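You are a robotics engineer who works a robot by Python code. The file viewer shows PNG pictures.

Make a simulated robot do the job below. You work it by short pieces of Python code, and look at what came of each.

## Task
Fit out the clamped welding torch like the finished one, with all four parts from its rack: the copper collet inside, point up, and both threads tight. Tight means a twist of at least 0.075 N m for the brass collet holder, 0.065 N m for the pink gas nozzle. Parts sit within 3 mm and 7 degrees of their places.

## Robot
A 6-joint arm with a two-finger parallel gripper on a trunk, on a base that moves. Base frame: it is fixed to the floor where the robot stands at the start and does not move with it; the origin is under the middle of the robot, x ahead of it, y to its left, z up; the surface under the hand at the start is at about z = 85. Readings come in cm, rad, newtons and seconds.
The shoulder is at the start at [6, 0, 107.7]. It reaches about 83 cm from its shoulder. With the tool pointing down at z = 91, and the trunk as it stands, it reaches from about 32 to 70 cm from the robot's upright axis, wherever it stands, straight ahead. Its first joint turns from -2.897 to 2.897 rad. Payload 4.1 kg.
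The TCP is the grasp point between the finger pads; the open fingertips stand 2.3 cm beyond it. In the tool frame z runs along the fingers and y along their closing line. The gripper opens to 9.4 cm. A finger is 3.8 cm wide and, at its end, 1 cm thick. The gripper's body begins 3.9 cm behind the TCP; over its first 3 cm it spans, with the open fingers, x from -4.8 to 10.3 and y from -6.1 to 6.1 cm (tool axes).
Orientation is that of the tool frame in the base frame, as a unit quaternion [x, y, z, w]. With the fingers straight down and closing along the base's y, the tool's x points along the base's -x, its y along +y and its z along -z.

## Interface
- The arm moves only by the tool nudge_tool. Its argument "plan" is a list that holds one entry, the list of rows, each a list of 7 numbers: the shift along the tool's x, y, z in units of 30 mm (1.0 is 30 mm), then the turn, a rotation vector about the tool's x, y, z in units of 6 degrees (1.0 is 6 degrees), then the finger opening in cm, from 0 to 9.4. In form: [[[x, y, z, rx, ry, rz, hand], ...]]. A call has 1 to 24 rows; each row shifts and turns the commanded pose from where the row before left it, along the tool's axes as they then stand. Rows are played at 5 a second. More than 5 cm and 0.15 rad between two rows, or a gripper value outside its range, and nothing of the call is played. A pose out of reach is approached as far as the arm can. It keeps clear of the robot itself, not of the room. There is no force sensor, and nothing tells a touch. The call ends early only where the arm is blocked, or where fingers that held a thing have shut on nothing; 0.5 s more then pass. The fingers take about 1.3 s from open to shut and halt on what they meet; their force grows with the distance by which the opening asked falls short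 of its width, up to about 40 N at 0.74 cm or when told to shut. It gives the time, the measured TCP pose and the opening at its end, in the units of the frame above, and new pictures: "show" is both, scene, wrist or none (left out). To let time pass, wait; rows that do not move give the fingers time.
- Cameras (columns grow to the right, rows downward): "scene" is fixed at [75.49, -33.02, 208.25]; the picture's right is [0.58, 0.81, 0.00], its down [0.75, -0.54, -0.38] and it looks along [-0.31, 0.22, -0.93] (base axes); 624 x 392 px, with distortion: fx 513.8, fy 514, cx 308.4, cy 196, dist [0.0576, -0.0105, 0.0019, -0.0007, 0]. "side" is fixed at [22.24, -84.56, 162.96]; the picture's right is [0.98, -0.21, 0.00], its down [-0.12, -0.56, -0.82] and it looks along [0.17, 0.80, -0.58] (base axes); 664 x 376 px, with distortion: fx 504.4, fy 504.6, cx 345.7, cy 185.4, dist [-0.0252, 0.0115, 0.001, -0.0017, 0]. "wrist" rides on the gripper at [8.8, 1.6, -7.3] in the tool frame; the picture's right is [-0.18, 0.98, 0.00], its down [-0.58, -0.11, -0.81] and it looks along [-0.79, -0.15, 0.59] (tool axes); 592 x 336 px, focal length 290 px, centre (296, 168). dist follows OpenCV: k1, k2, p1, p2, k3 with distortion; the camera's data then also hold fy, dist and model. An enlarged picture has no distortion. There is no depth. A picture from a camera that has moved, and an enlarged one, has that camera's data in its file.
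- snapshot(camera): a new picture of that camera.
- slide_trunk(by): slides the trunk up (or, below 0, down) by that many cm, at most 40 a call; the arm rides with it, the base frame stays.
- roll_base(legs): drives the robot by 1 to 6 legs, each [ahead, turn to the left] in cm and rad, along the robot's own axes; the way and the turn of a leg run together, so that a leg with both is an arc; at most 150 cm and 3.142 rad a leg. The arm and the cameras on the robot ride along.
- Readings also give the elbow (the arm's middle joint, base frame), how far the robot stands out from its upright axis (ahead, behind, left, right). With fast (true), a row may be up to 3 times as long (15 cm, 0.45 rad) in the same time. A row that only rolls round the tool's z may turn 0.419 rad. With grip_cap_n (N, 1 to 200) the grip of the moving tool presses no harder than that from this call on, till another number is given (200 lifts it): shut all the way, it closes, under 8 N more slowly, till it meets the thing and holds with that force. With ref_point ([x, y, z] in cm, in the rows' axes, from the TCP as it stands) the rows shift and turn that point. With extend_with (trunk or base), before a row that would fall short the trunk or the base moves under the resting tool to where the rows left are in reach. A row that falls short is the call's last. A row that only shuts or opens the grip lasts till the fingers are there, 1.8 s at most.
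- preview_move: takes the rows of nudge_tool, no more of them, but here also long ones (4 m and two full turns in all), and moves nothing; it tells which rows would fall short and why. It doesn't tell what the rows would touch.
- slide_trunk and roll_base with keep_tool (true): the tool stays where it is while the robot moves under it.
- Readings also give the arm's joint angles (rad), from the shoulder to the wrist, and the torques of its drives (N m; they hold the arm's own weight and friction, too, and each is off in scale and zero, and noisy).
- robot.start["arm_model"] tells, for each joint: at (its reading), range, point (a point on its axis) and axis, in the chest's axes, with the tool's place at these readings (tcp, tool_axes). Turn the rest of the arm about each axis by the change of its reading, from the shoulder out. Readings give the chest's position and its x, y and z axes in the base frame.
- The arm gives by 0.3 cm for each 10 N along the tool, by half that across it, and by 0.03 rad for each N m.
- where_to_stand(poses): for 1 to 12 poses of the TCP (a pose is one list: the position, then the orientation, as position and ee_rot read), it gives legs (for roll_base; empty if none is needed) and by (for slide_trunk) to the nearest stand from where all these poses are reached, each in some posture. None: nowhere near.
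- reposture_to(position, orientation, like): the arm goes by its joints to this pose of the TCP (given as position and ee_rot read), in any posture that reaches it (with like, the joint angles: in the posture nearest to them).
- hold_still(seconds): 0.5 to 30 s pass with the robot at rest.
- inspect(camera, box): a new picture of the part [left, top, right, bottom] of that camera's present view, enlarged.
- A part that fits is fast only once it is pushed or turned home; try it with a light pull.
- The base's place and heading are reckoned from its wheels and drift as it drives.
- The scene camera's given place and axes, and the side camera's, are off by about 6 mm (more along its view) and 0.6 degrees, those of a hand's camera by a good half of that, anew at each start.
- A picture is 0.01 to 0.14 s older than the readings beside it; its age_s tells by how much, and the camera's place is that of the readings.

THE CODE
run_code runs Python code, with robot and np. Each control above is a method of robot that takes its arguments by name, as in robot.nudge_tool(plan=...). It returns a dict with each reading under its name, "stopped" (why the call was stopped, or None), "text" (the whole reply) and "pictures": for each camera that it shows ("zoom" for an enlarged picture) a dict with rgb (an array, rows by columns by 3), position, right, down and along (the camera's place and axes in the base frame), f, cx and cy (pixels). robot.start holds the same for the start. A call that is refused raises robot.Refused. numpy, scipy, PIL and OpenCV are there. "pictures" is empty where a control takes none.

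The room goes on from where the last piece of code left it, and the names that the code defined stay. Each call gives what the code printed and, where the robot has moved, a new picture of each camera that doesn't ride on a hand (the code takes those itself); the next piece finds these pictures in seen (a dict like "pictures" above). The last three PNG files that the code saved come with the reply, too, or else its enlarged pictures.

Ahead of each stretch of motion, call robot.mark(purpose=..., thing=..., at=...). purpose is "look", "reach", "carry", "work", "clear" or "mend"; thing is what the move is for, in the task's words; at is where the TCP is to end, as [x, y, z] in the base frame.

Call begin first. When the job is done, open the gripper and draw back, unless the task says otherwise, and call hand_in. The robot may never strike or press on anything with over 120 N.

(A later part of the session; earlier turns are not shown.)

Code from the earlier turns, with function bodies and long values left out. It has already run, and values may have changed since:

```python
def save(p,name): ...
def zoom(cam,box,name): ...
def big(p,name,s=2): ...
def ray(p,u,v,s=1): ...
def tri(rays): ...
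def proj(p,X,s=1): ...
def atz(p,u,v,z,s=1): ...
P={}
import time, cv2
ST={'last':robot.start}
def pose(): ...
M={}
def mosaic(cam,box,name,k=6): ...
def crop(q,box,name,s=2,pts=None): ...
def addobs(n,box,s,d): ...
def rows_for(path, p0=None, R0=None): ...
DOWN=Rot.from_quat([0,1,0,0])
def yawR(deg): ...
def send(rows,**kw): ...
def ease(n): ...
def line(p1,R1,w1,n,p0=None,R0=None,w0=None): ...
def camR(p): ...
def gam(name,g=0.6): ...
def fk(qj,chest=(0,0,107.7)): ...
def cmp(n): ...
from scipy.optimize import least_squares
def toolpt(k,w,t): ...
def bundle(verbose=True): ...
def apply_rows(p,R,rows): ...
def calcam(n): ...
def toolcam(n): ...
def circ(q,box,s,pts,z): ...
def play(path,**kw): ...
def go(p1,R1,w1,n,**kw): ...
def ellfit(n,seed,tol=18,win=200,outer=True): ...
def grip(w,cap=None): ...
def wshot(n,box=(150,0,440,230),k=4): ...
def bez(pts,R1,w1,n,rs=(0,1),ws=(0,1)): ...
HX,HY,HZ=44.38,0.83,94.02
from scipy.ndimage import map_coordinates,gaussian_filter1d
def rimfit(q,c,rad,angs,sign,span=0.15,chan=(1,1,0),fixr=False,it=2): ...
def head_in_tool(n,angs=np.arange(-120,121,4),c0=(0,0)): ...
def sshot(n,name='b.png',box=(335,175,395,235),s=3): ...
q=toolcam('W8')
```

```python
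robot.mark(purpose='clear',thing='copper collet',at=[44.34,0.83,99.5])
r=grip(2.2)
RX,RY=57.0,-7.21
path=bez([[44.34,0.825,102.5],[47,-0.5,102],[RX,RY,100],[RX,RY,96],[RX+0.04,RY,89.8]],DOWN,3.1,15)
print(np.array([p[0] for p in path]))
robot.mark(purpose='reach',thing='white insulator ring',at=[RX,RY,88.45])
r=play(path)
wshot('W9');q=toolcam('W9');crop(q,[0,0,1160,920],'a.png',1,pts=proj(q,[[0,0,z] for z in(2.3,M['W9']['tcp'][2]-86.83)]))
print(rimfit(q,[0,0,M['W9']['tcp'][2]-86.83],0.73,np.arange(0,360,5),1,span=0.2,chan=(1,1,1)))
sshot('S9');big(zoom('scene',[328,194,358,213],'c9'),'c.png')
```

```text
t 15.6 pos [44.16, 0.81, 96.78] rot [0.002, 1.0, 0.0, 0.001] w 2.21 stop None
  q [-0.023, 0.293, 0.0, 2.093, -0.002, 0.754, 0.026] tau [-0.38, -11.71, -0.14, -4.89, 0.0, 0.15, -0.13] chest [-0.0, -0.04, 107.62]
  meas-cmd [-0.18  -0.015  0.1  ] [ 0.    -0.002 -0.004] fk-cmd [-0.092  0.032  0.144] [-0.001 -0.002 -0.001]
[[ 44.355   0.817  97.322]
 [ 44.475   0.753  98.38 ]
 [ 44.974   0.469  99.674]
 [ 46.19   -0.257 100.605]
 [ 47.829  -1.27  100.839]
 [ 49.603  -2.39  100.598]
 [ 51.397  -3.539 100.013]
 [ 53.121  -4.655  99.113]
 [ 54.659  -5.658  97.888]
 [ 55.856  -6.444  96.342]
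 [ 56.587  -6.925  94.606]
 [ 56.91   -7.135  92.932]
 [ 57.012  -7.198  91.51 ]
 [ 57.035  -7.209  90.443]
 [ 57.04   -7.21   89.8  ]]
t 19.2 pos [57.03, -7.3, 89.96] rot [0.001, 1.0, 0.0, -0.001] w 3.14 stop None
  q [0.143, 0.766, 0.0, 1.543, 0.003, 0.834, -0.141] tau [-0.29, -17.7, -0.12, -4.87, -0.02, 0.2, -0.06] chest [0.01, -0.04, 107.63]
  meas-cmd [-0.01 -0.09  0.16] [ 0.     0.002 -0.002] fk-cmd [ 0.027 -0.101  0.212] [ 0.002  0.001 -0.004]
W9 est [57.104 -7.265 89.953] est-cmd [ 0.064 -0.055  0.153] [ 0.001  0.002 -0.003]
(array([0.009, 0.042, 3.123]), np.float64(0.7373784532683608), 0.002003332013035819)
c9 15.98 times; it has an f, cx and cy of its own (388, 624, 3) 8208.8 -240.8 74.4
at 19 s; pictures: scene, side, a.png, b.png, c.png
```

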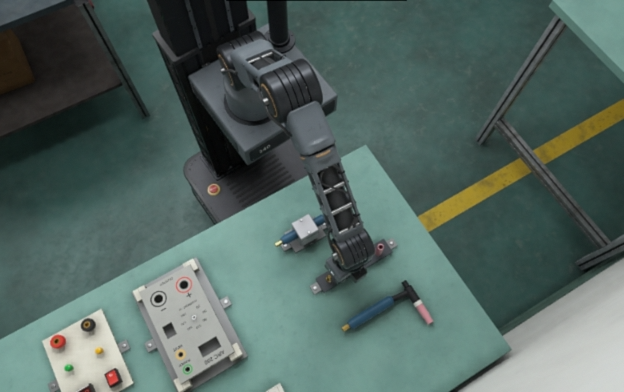

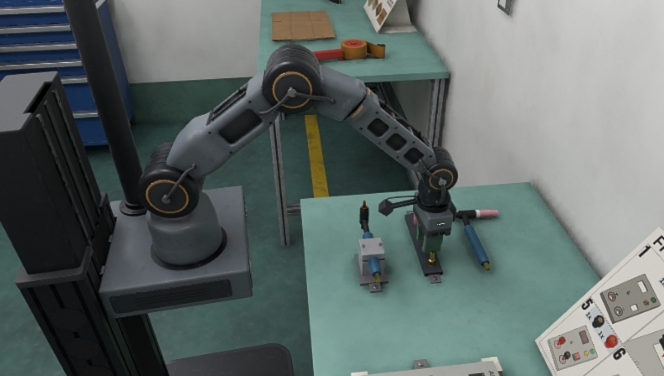

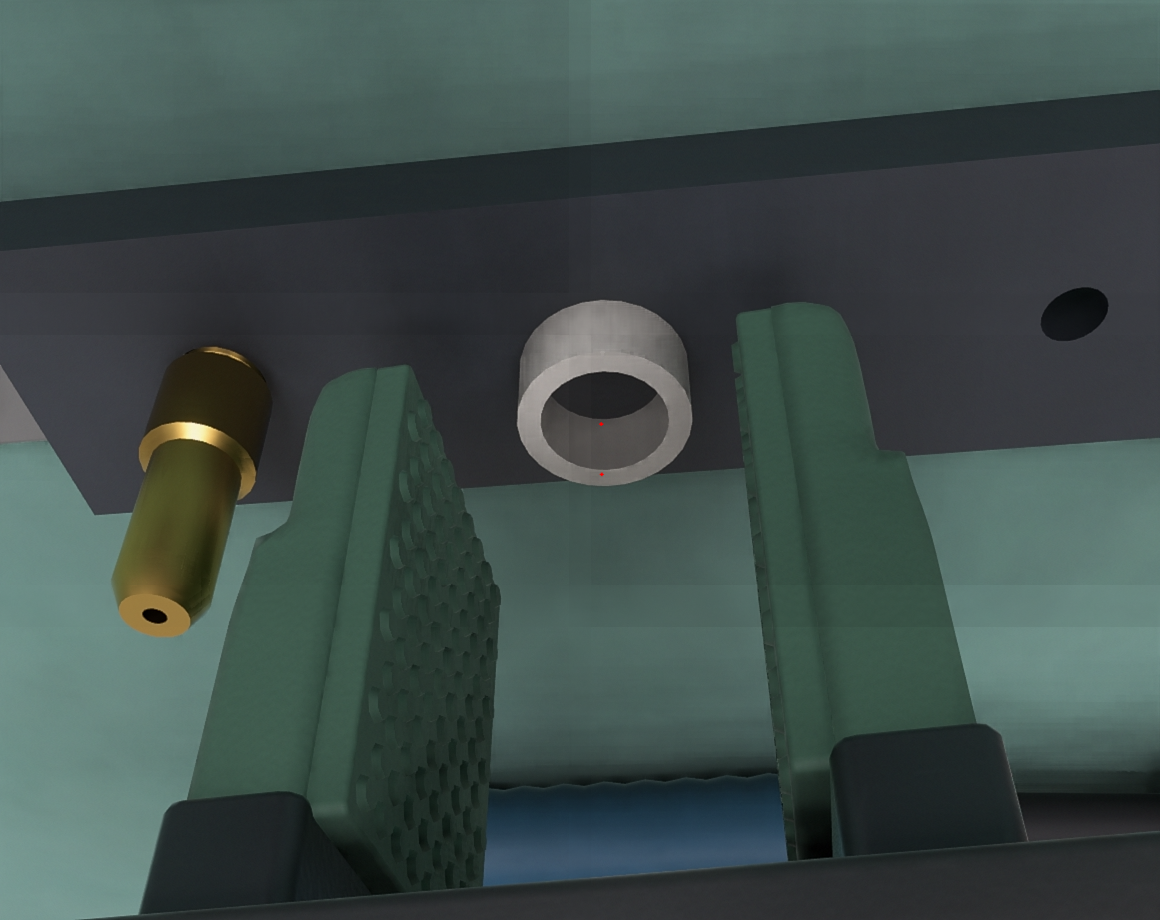

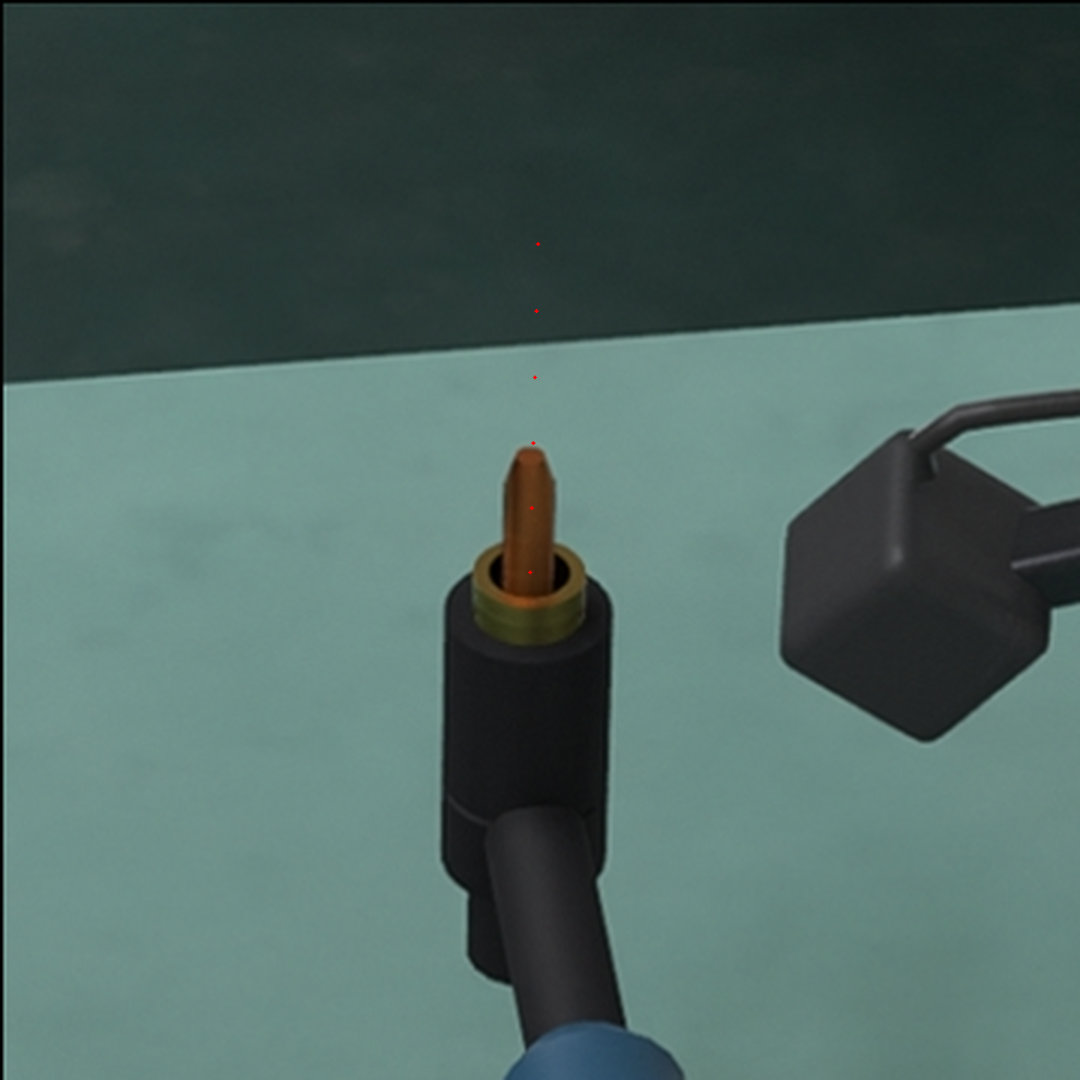

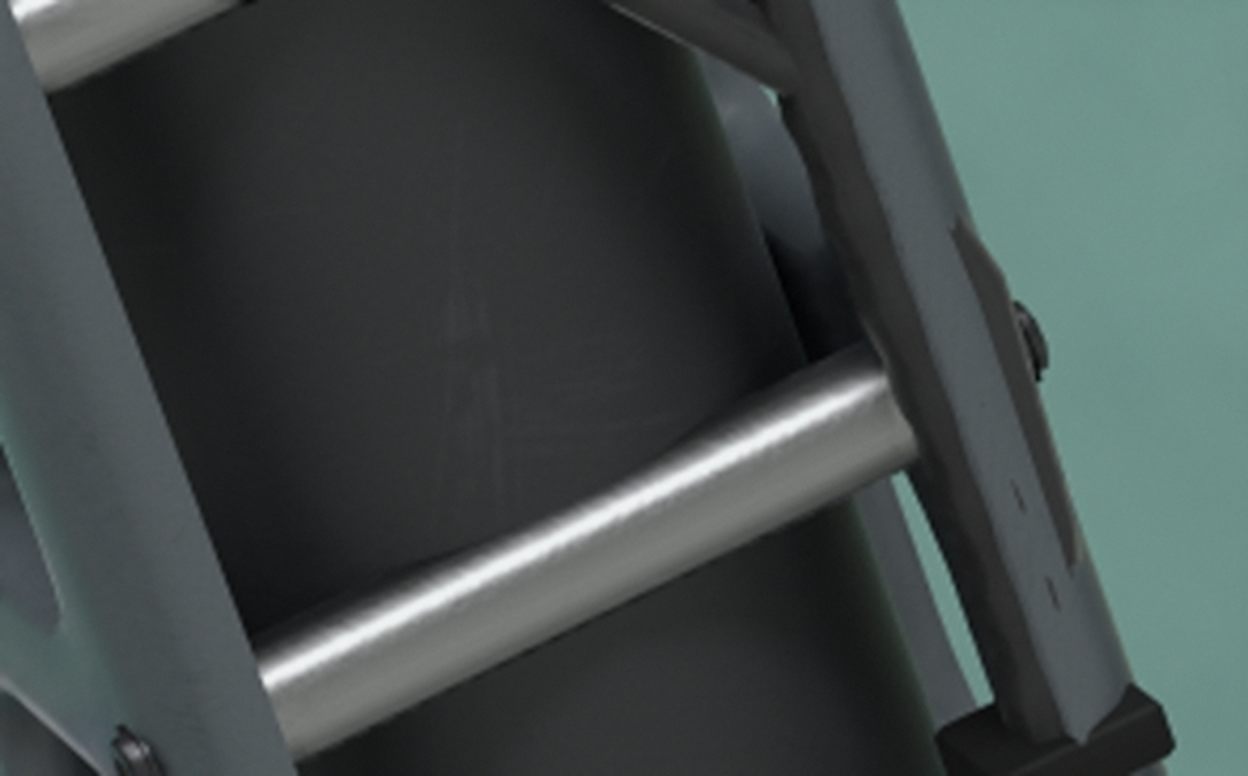

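```python
path=line([57.03,-7.18,88.32],DOWN,2.7,4,*ST['cmd'])
path+= [(path[-1][0],DOWN,2.7),(path[-1][0],DOWN,0)]
r=play(path,grip_cap_n=9)
wshot('W10',(230,0,370,170),6);q=toolcam('W10');crop(q,[0,0,840,1020],'a.png',1,pts=proj(q,[[0,0,z] for z in(2.3,M['W10']['tcp'][2]-86.83)]))
zr=M['W10']['tcp'][2]-86.83
print(rimfit(q,[0,0,zr],0.73,np.arange(0,360,5),1,span=0.2,chan=(1,1,1)))
```

```text
t 21.4 pos [57.02, -7.09, 88.46] rot [0.001, 1.0, 0.0, -0.001] w 1.91 stop None
  q [0.14, 0.794, 0.0, 1.543, 0.002, 0.806, -0.14] tau [-0.94, -17.72, -0.25, -4.9, -0.04, 0.16, -0.01] chest [0.01, -0.05, 107.63]
  meas-cmd [-0.01  0.09  0.14] [ 0.     0.002 -0.002] fk-cmd [0.036 0.011 0.247] [ 0.002  0.001 -0.001]
W10 est [57.052 -7.036 88.463] est-cmd [0.022 0.144 0.143] [ 0.001  0.002 -0.002]
(array([0.06 , 0.006, 1.633]), np.float64(0.7326155745559766), 0.0013957907104263367)
at 21 s; pictures: scene, side, a.png
```

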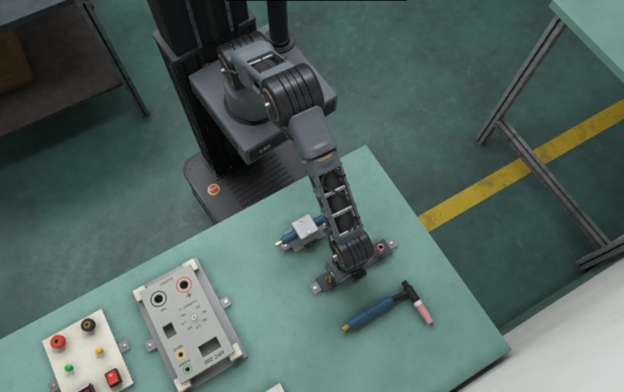

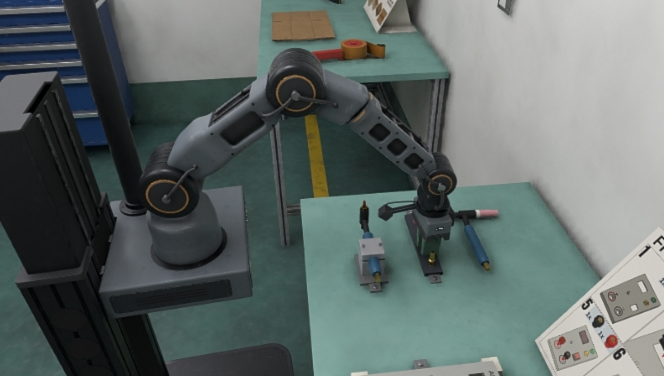

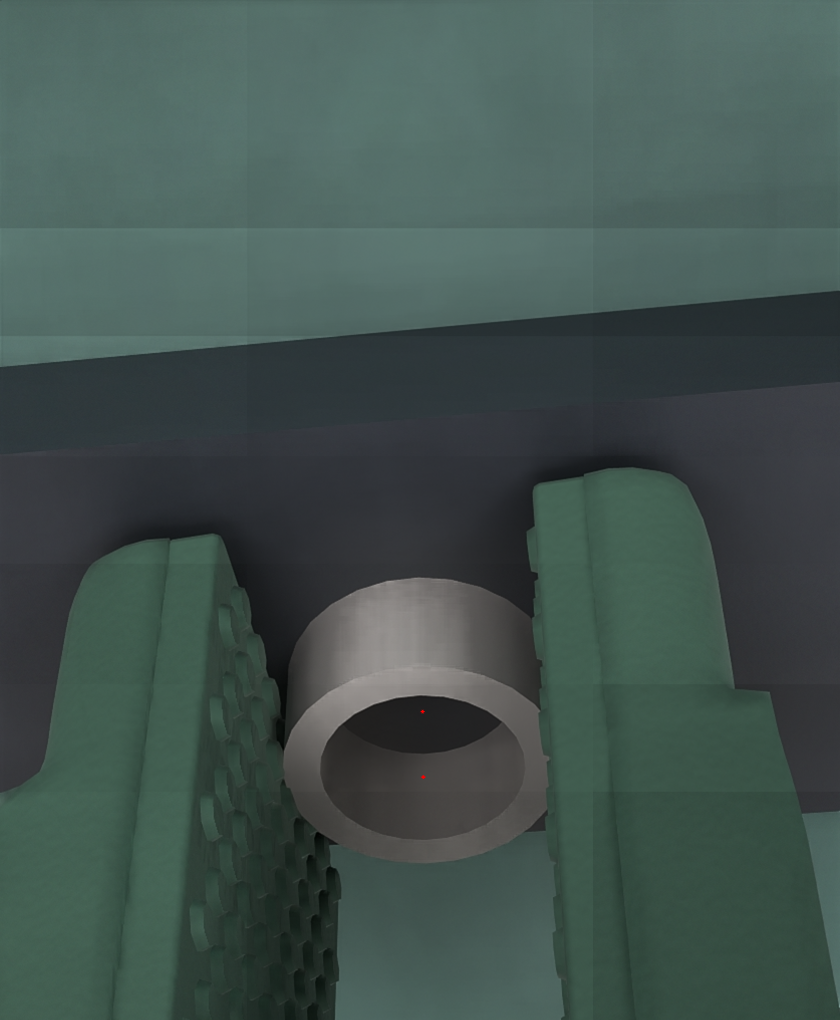

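```python
path=bez([[57.03,-7.18,95],[56,-6.5,100],[48,-1.5,102.5],[44.4,0.82,101.5],[44.38,0.82,99.0]],DOWN,0,15)
print(np.array([p[0] for p in path]))
robot.mark(purpose='carry',thing='white insulator ring',at=[44.4,0.82,95.95])
r=play(path)
def ringcheck(n,angs=np.arange(-80,81,4)):
    wshot(n,(230,0,370,170),6);q=toolcam(n);crop(q,[0,0,840,1020],'a.png',1,pts=proj(q,[[0.06,0.006,z] for z in(1.633,M[n]['tcp'][2]-HZ)]))
    print('ring',rimfit(q,[0.06,0,1.633],0.73,np.arange(0,360,5),1,span=0.1,chan=(1,1,1)));head_in_tool(n,angs)
    sshot('S'+n[1:]);
ringcheck('W11')
```

```text
[[ 57.026  -7.177  88.943]
 [ 56.996  -7.158  89.976]
 [ 56.891  -7.09   91.353]
 [ 56.625  -6.921  92.989]
 [ 56.087  -6.579  94.765]
 [ 55.191  -6.012  96.512]
 [ 53.941  -5.222  98.057]
 [ 52.432  -4.27   99.293]
 [ 50.788  -3.232 100.188]
 [ 49.124  -2.181 100.746]
 [ 47.54   -1.18  100.97 ]
 [ 46.138  -0.292 100.855]
 [ 45.051   0.397 100.373]
 [ 44.483   0.757  99.607]
 [ 44.38    0.82   99.   ]]
t 24.9 pos [44.38, 0.91, 99.15] rot [0.001, 1.0, 0.0, -0.001] w 1.91 stop None
  q [-0.021, 0.251, 0.0, 2.066, 0.002, 0.826, 0.021] tau [0.23, -11.18, -0.19, -5.19, 0.02, 0.11, -0.15] chest [0.01, -0.04, 107.63]
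  meas-cmd [0.   0.09 0.15] [ 0.     0.002 -0.002] fk-cmd [0.051 0.015 0.149] [ 0.001  0.001 -0.001]
W11 est [44.412  0.915 99.114] est-cmd [0.032 0.095 0.114] [ 0.001  0.003 -0.002]
ring (array([0.06 , 0.004, 1.633]), np.float64(0.7321977734988484), 0.0016564625944321398)
head in tool (array([-0.051, -0.099,  5.094]), np.float64(0.7067383851067427), 0.0012724655502379667)
at 25 s; pictures: scene, side, a.png, b.png
```

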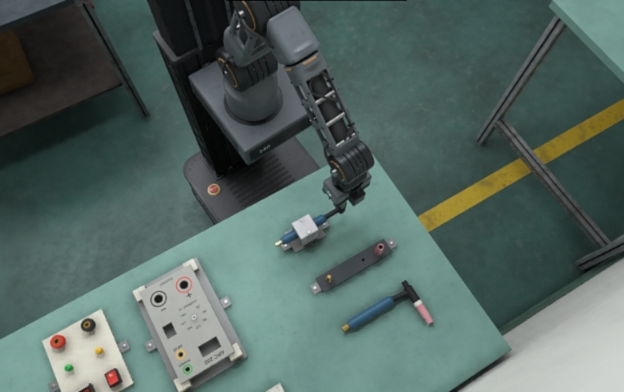

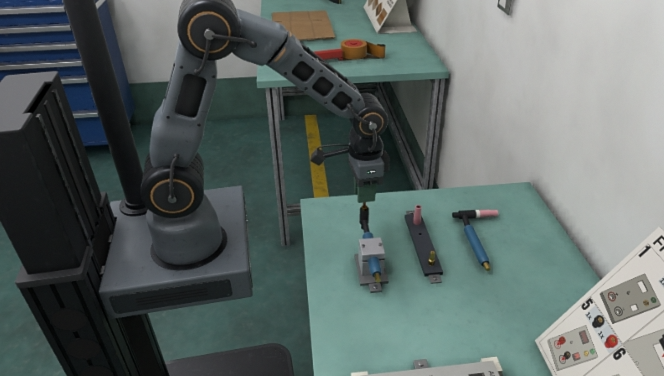

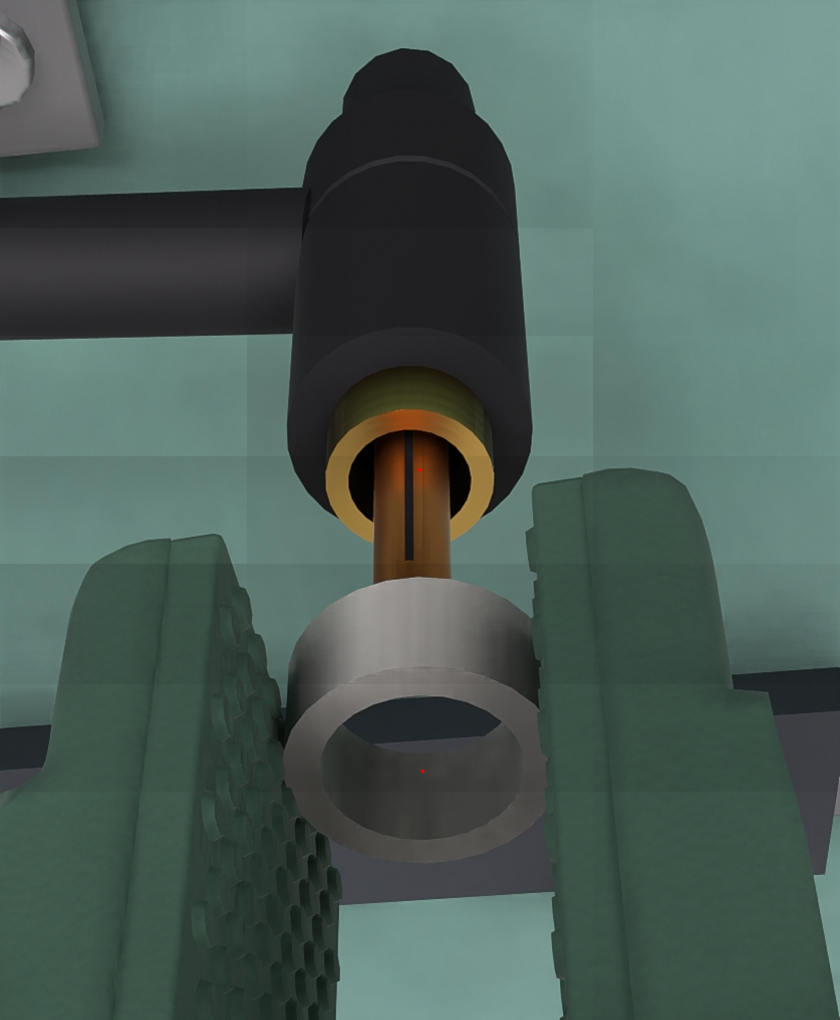

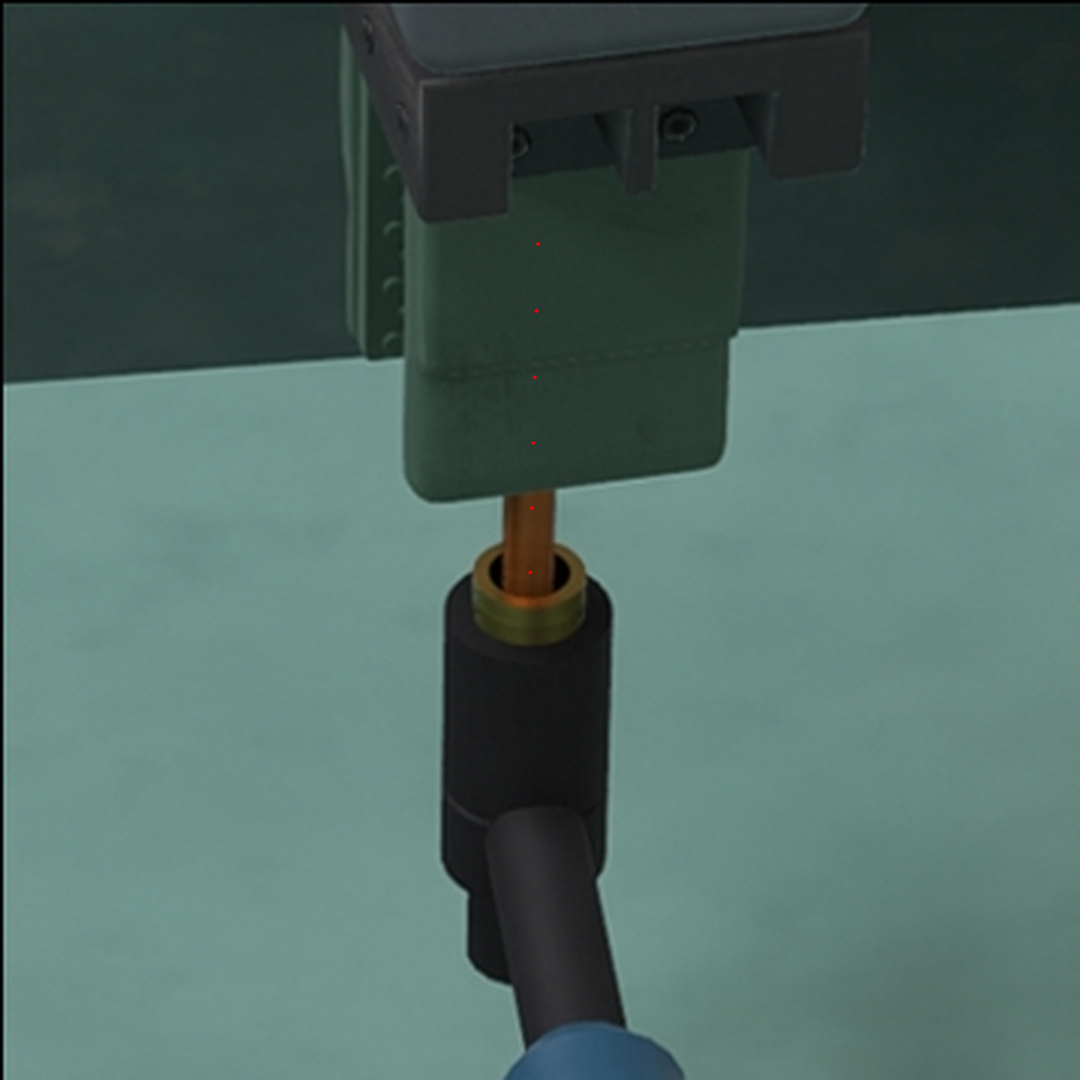

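```python
def edge_x(im,v,u0,u1,sign):
    row=im[int(v)-2:int(v)+3,int(u0):int(u1)].mean(0);g=gaussian_filter1d(row,1.0,order=1)*sign;j=int(np.argmax(g[1:-1]))+1
    return int(u0)+j+0.5+0.5*(g[j-1]-g[j+1])/(g[j-1]-2*g[j]+g[j+1])
def sil(n,zs,rad=1.0,c0=(0,0),sign=1,span=22,chan=(0,1,0)):
    # silhouette of an upright cylinder in tool frame -> centre xy for given radius
    q=toolcam(n);im=q['rgb'].astype(float)@np.array(chan,float);o=q['position'];A=[]
    t=np.array([-o[1],o[0],0]);t/=np.linalg.norm(t)
    for s in(-1,1):
        a=[]
        for z in zs:
            u,v=proj(q,np.array([*c0,z])+s*rad*t);uu=edge_x(im,v,u-span,u+span,s*sign);d=ray(q,uu,int(v)+.5)[1];a.append(np.arctan2(-d[1],-d[0]))
        A.append(np.median(a))
    D=rad/np.sin(abs(A[0]-A[1])/2);m=np.mean(A);return o[:2]-D*np.array([np.cos(m),np.sin(m)])
for n in['W5','W6','W7','W8','W11']:
    z=M[n]['tcp'][2]-HZ;print(n,sil(n,z+np.linspace(1.0 if n not in('W8','W7') else 2.4,3.1,20)))
al=np.arange(0,360,5)
for n in['W2','W3']:
    q=calcam(n);a=rimfit(q,P['ring_top'],0.73,al,1,chan=(1,1,1));b=rimfit(q,P['ring_top'],1.0,al,-1,span=0.08,chan=(1,1,1));print(n,a,b)
for n,c in(('W9',[0,0.04,3.123]),('W10',[0.06,0,1.633]),('W11',[0.06,0,1.633])):
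    q=toolcam(n);a=rimfit(q,c,0.73,al,1,chan=(1,1,1));b=rimfit(q,c,1.0,al,-1,span=0.08,chan=(1,0,0));print(n,a,b)
def tmatch(a,b,box,sr=60):
    A=cv2.cvtColor(M[a]['rgb'],cv2.COLOR_RGB2GRAY).astype(np.float32);B=cv2.cvtColor(M[b]['rgb'],cv2.COLOR_RGB2GRAY).astype(np.float32)
    l,t,r,bb=box;T=A[t:bb,l:r];c=cv2.matchTemplate(B,T,cv2.TM_CCOEFF_NORMED);j,i=np.unravel_index(c.argmax(),c.shape)
    sp=lambda m,z,p:0.5*(m-p)/(m-2*z+p)
    return np.array([i+sp(*c[j,i-1:i+2])-l-M[b]['cx']+M[a]['cx'],j+sp(*c[j-1:j+2,i])-t-M[b]['cy']+M[a]['cy']]),c.max()
d,cc=tmatch('S6','S11',[128,8,282,42]);print(d,cc)
q=calcam('S6');X=np.array([44.39,0.8-4.6,99.3+5]);J=np.stack([proj(q,X+e*0.1)-proj(q,X) for e in np.eye(3)],1)/0.1;print(J)
print('dx,dz body',np.linalg.solve(J[:,[0,2]],d-J[:,1]*0.10))
```

```text
W5 [0.512 0.072]
W6 [0.418 0.079]
W7 [0.313 0.065]
W8 [0.268 0.037]
W11 [ 0.422 -0.015]
W2 (array([57.012, -7.217, 86.826]), np.float64(0.7314081610851181), 0.002002630282546214) (array([57.014, -7.217, 86.826]), np.float64(1.0035577502555815), 0.002120976499599303)
W3 (array([57.03 , -7.226, 86.826]), np.float64(0.7323166343405763), 0.0023222371653452423) (array([57.032, -7.227, 86.826]), np.float64(1.0038091998088172), 0.002029581997900598)
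W9 (array([0.009, 0.042, 3.123]), np.float64(0.7372583613217484), 0.002063589730101012) (array([0.009, 0.041, 3.123]), np.float64(1.0083724312154014), 0.002059115502446307)
W10 (array([0.06 , 0.006, 1.633]), np.float64(0.7325703511298767), 0.0015521440385177776) (array([0.061, 0.007, 1.633]), np.float64(0.9997818164513848), 0.002159487191160825)
W11 (array([0.06 , 0.004, 1.633]), np.float64(0.7320037341257613), 0.0015599079198966304) (array([0.06 , 0.007, 1.633]), np.float64(0.9995337973008671), 0.0036737113657170917)
[0.91  5.719] 0.8624706
[[ 28.636  -7.226   0.77 ]
 [ -3.528 -16.483 -24.233]]
dx,dz body [ 0.065 -0.314]
at 25 s; pictures: none, as the robot has not moved
```

```python
r=go([44.41,0.74,96.8],DOWN,0,5)
def headfit(n,z=None):
    q=toolcam(n)
    if z is None: z=M[n]['tcp'][2]-HZ
    s=sil(n,z+np.linspace(2.0,3.1,20))
    # seam (bright line)
    im=q['rgb'].astype(float).sum(2);u,v=proj(q,[1.0,s[1]+0.1,z+3.3]);col=im[int(v)-40:int(v)+40,int(u)-12:int(u)+12].mean(1);col=col-np.median(col);col[col<col.max()*0.4]=0
    vv=int(v)-40+0.5+(col*np.arange(80)).sum()/col.sum()
    o,d=ray(q,u,vv);zs=(o+d*(1.0-o[0])/d[0])[2]
    return s,zs
wshot('W12',(230,0,370,170),6);q=toolcam('W12');crop(q,[120,300,720,950],'a.png',1.6);sshot('S12')
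for n in['W6','W7','W8','W11','W12']: print(n,headfit(n))
print(tmatch('S11','S12',[128,12,282,60]))
```

```text
t 26.1 pos [44.56, 0.8, 96.86] rot [0.001, 1.0, 0.0, -0.001] w 1.91 stop None
  q [-0.019, 0.298, 0.0, 2.08, 0.002, 0.764, 0.019] tau [-0.29, -11.8, 0.12, -4.57, -0.03, 0.11, -0.09] chest [0.02, -0.04, 107.63]
  meas-cmd [0.15 0.06 0.06] [ 0.     0.002 -0.002] fk-cmd [0.124 0.018 0.168] [ 0.001  0.    -0.001]
W12 est [44.588  0.815 96.867] est-cmd [0.178 0.075 0.067] [ 0.001  0.002 -0.002]
W6 (array([0.326, 0.074]), np.float64(8.612868806581918))
W7 (array([0.316, 0.065]), np.float64(7.13757890462567))
W8 (array([0.272, 0.037]), np.float64(6.050205849384469))
W11 (array([ 0.324, -0.021]), np.float64(8.316067511666128))
W12 (array([0.479, 0.121]), np.float64(6.372168357330789))
(array([ 2.632, 50.057]), np.float32(0.79672676))
at 26 s; pictures: scene, side, a.png, b.png
```

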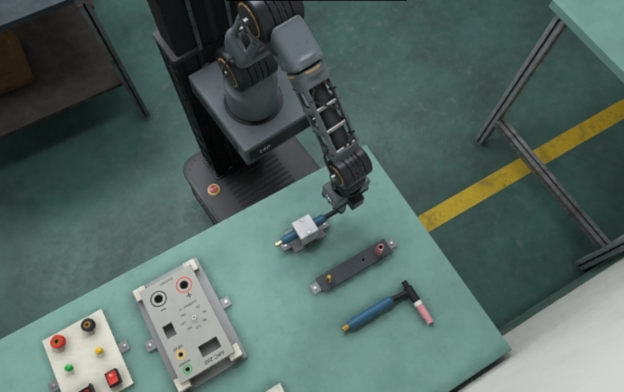

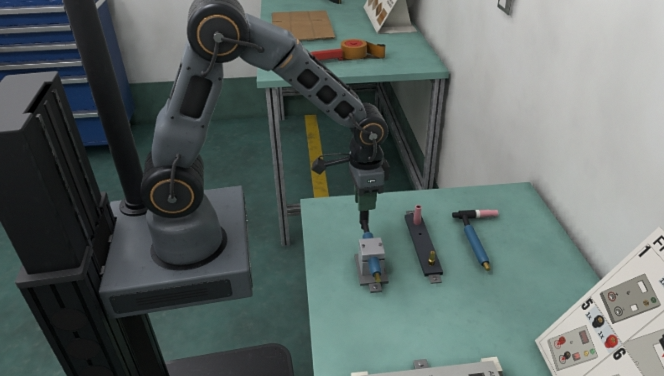

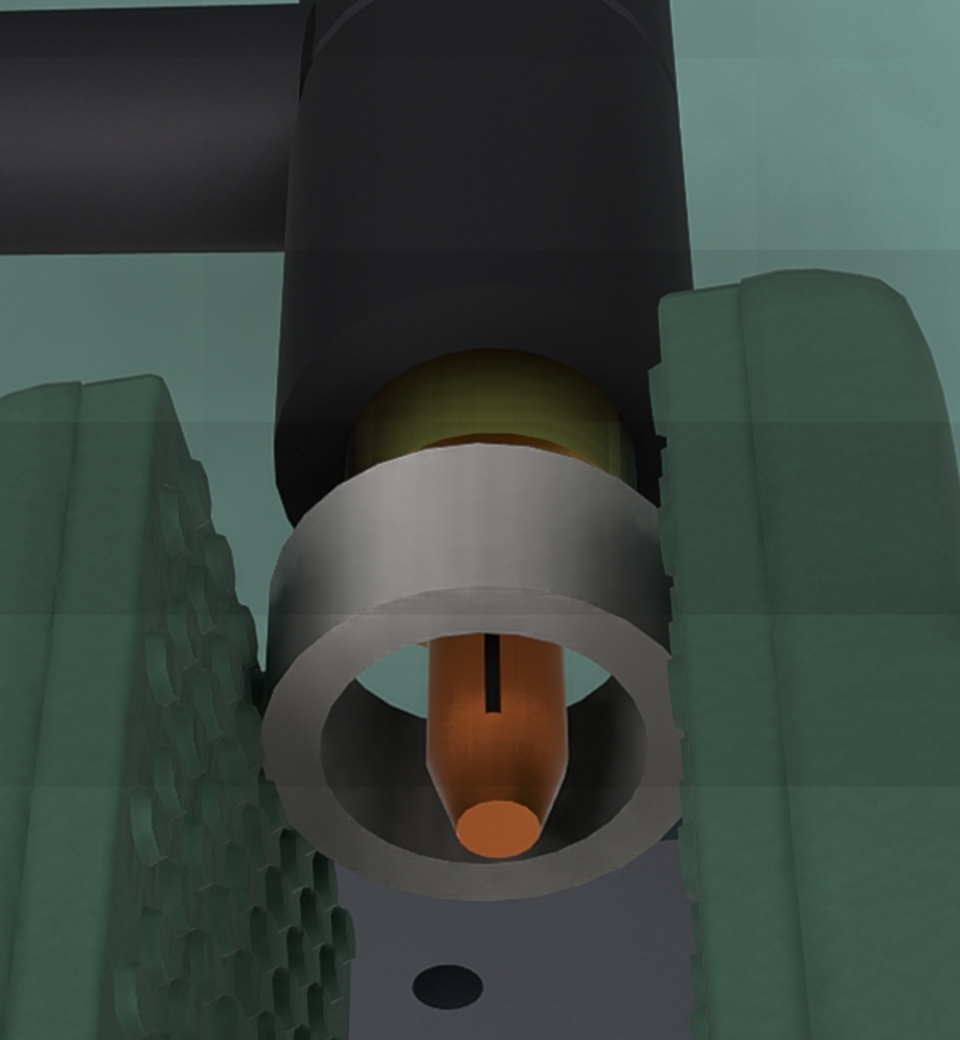

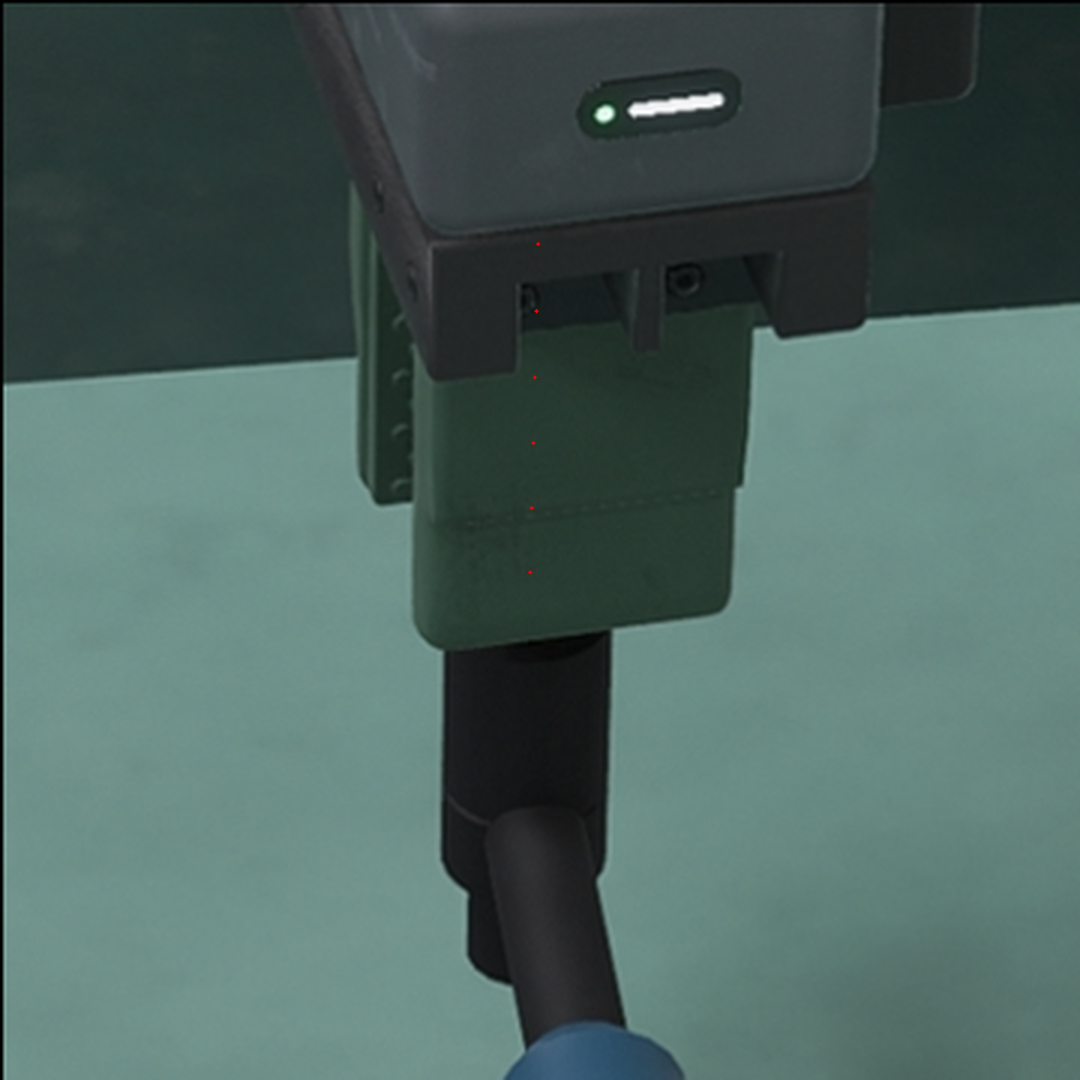

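```python
def rel(d,n=2,w=None,**kw): return go(ST['cmd'][0]+np.array(d),ST['cmd'][1],ST['w'] if w is None else w,n,**kw)
def headest(n):
    s,zs=headfit(n);x=s[0]-0.326+0.015;y=s[1]-0.074+0.01;z=zs-(x-0.015)*(zs+7.08)/7.96-3.324;print('head',np.array([x,y,z]));return np.array([x,y,z])
r=rel([-0.09,0.02,-0.08])
wshot('W13',(230,0,370,170),6);q=toolcam('W13');crop(q,[120,300,720,950],'a.png',1.6);headest('W13');
```

```text
t 26.7 pos [44.34, 0.73, 96.86] rot [0.001, 1.0, 0.0, -0.001] w 1.91 stop None
  q [-0.019, 0.297, 0.0, 2.087, 0.002, 0.759, 0.019] tau [0.07, -12.27, -0.34, -4.86, -0.01, 0.09, -0.09] chest [0.01, -0.04, 107.63]
  meas-cmd [ 0.02 -0.03  0.14] [ 0.     0.002 -0.002] fk-cmd [ 0.036 -0.005  0.105] [ 0.001  0.001 -0.001]
W13 est [44.325  0.705 96.805] est-cmd [ 0.005 -0.055  0.085] [ 0.001  0.002 -0.002]
head [0.01  0.043 2.739]
at 27 s; pictures: scene, side, a.png
```

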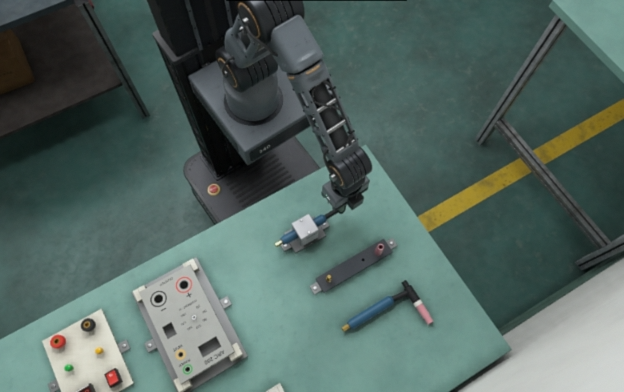

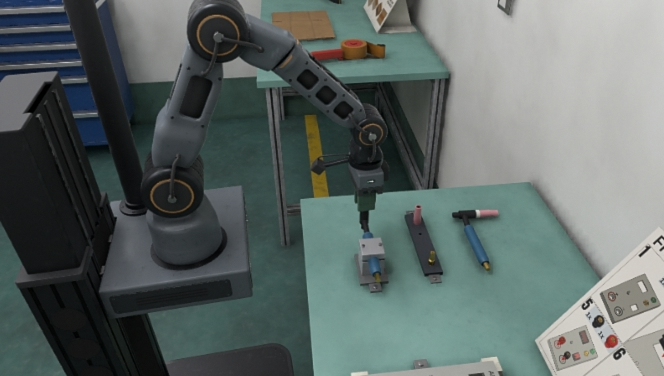

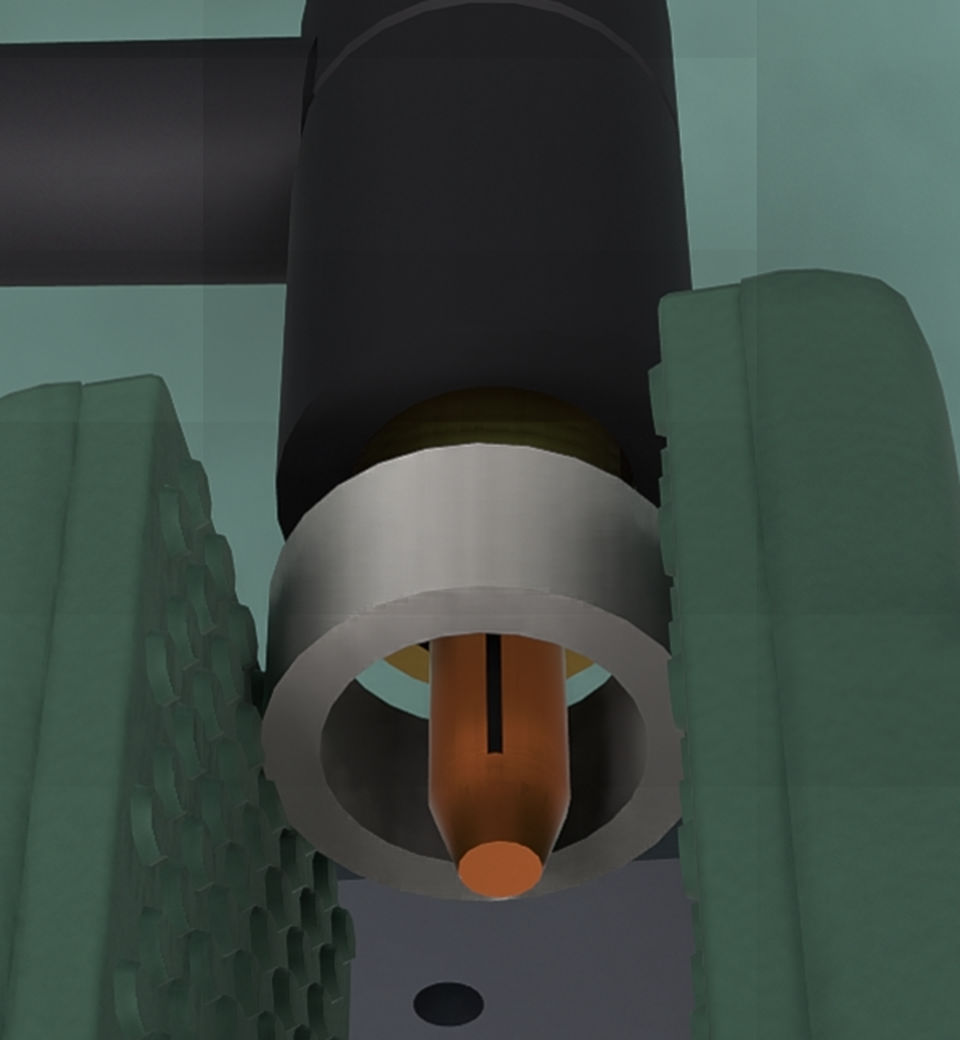

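```python
p=ST['cmd'][0]
r=play([(p+[0.015,0.035,-0.06],DOWN,0),(p+[0.015,0.035,-0.18],DOWN,0),(p+[0.015,0.035,-0.3],DOWN,0)])
wshot('W14',(230,0,370,170),6);q=toolcam('W14');crop(q,[120,300,720,950],'a.png',1.6);headest('W14');
```

```text
t 27.6 pos [44.38, 0.76, 96.52] rot [0.001, 1.0, 0.0, 0.0] w 1.91 stop None
  q [-0.019, 0.3, 0.0, 2.087, 0.003, 0.754, 0.019] tau [-0.4, -10.45, -0.16, -4.05, 0.02, 0.05, -0.06] chest [-0.0, -0.04, 107.63]
  meas-cmd [ 0.045 -0.035  0.1  ] [ 0.     0.    -0.002] fk-cmd [ 0.077 -0.027  0.29 ] [ 0.002 -0.001 -0.002]
W14 est [44.386  0.733 96.524] est-cmd [ 0.051 -0.062  0.104] [ 0.001  0.001 -0.002]
head [-0.023  0.05   2.518]
at 28 s; pictures: scene, side, a.png
```

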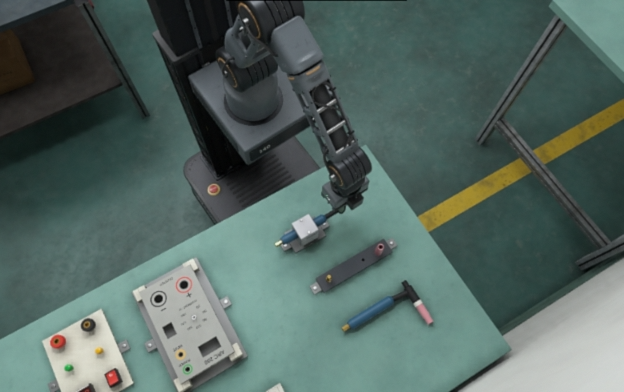

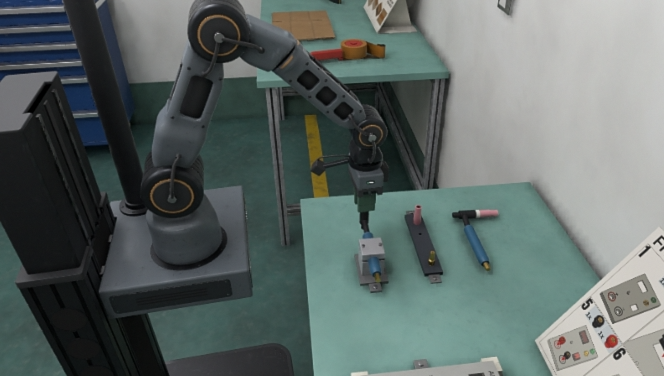

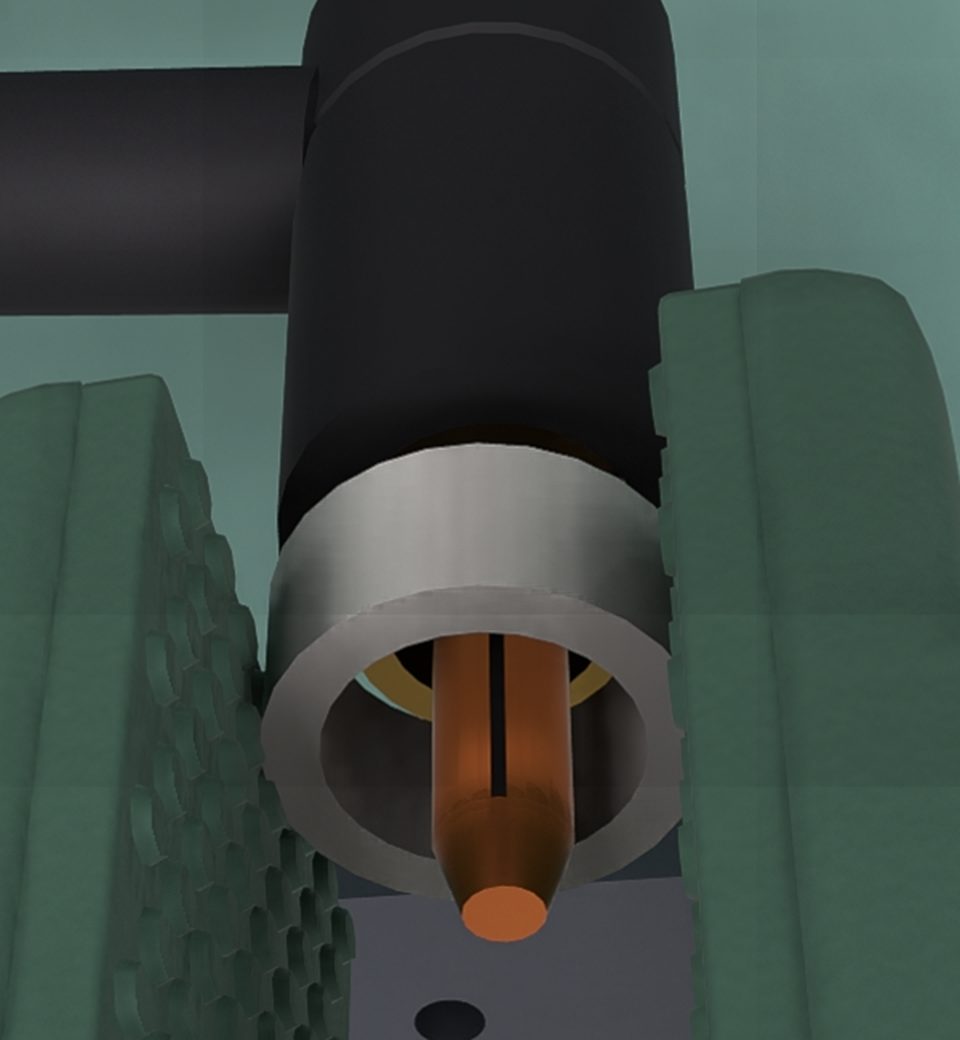

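```python
r=rel([0.04,0.06,0.0],2)
wshot('W15',(230,0,370,170),6);q=toolcam('W15');crop(q,[120,300,720,950],'a.png',1.6);headest('W15');
```

```text
t 28.2 pos [44.38, 0.77, 96.48] rot [0.001, 1.0, 0.0, -0.001] w 1.91 stop None
  q [-0.021, 0.305, 0.0, 2.086, 0.003, 0.752, 0.021] tau [-0.4, -11.51, -0.04, -5.0, -0.07, 0.09, -0.05] chest [0.03, -0.04, 107.62]
  meas-cmd [ 0.005 -0.085  0.06 ] [ 0.     0.002 -0.002] fk-cmd [ 0.055 -0.01   0.123] [ 0.002  0.001 -0.002]
W15 est [44.448  0.851 96.5  ] est-cmd [ 0.073 -0.004  0.08 ] [ 0.002  0.002 -0.002]
head [ 0.036 -0.022  2.416]
at 28 s; pictures: scene, side, a.png
```

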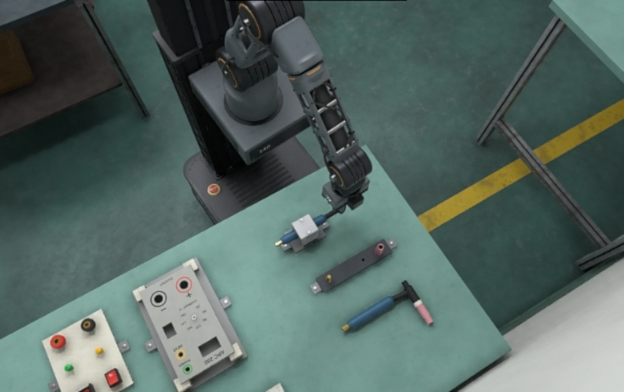

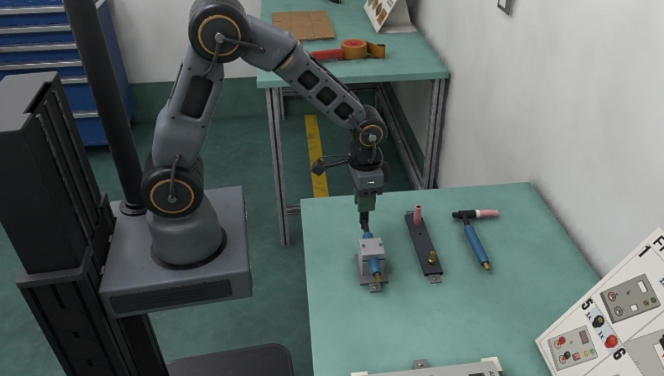

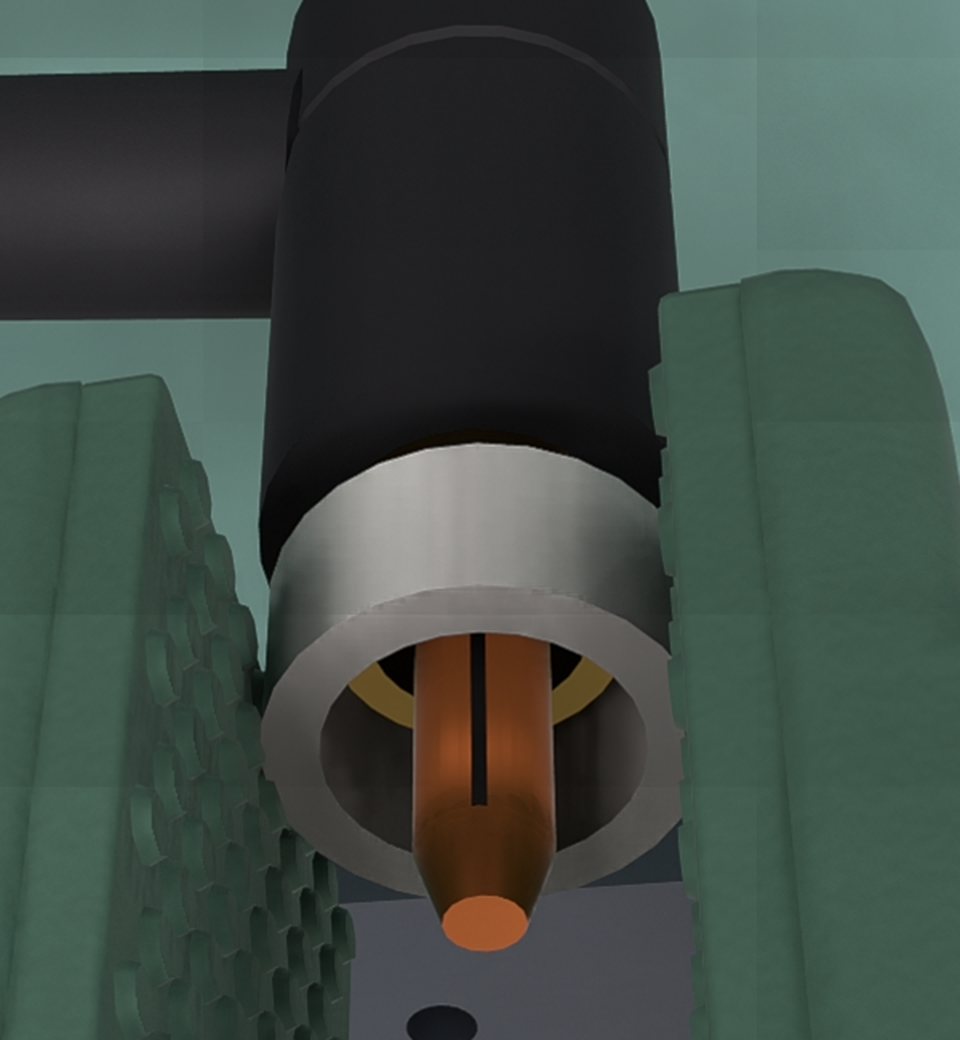

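```python
r=rel([0.0,-0.02,-0.62],3)
wshot('W16',(230,0,370,190),6);q=toolcam('W16');crop(q,[120,300,720,1050],'a.png',1.4);headest('W16');
```

```text
t 29.1 pos [44.37, 1.0, 95.99] rot [0.001, 1.0, 0.0, -0.001] w 1.91 stop None
  q [-0.021, 0.316, 0.0, 2.089, 0.002, 0.738, 0.021] tau [-0.25, -10.76, -0.29, -3.68, -0.07, 0.07, -0.04] chest [-0.0, -0.04, 107.63]
  meas-cmd [-0.005  0.165  0.19 ] [ 0.     0.002 -0.002] fk-cmd [ 0.057 -0.002  0.244] [ 0.001  0.001 -0.001]
W16 est [44.381  0.947 96.007] est-cmd [0.006 0.112 0.207] [ 0.001  0.002 -0.003]
head [-0.38  -0.159  2.579]
at 29 s; pictures: scene, side, a.png
```

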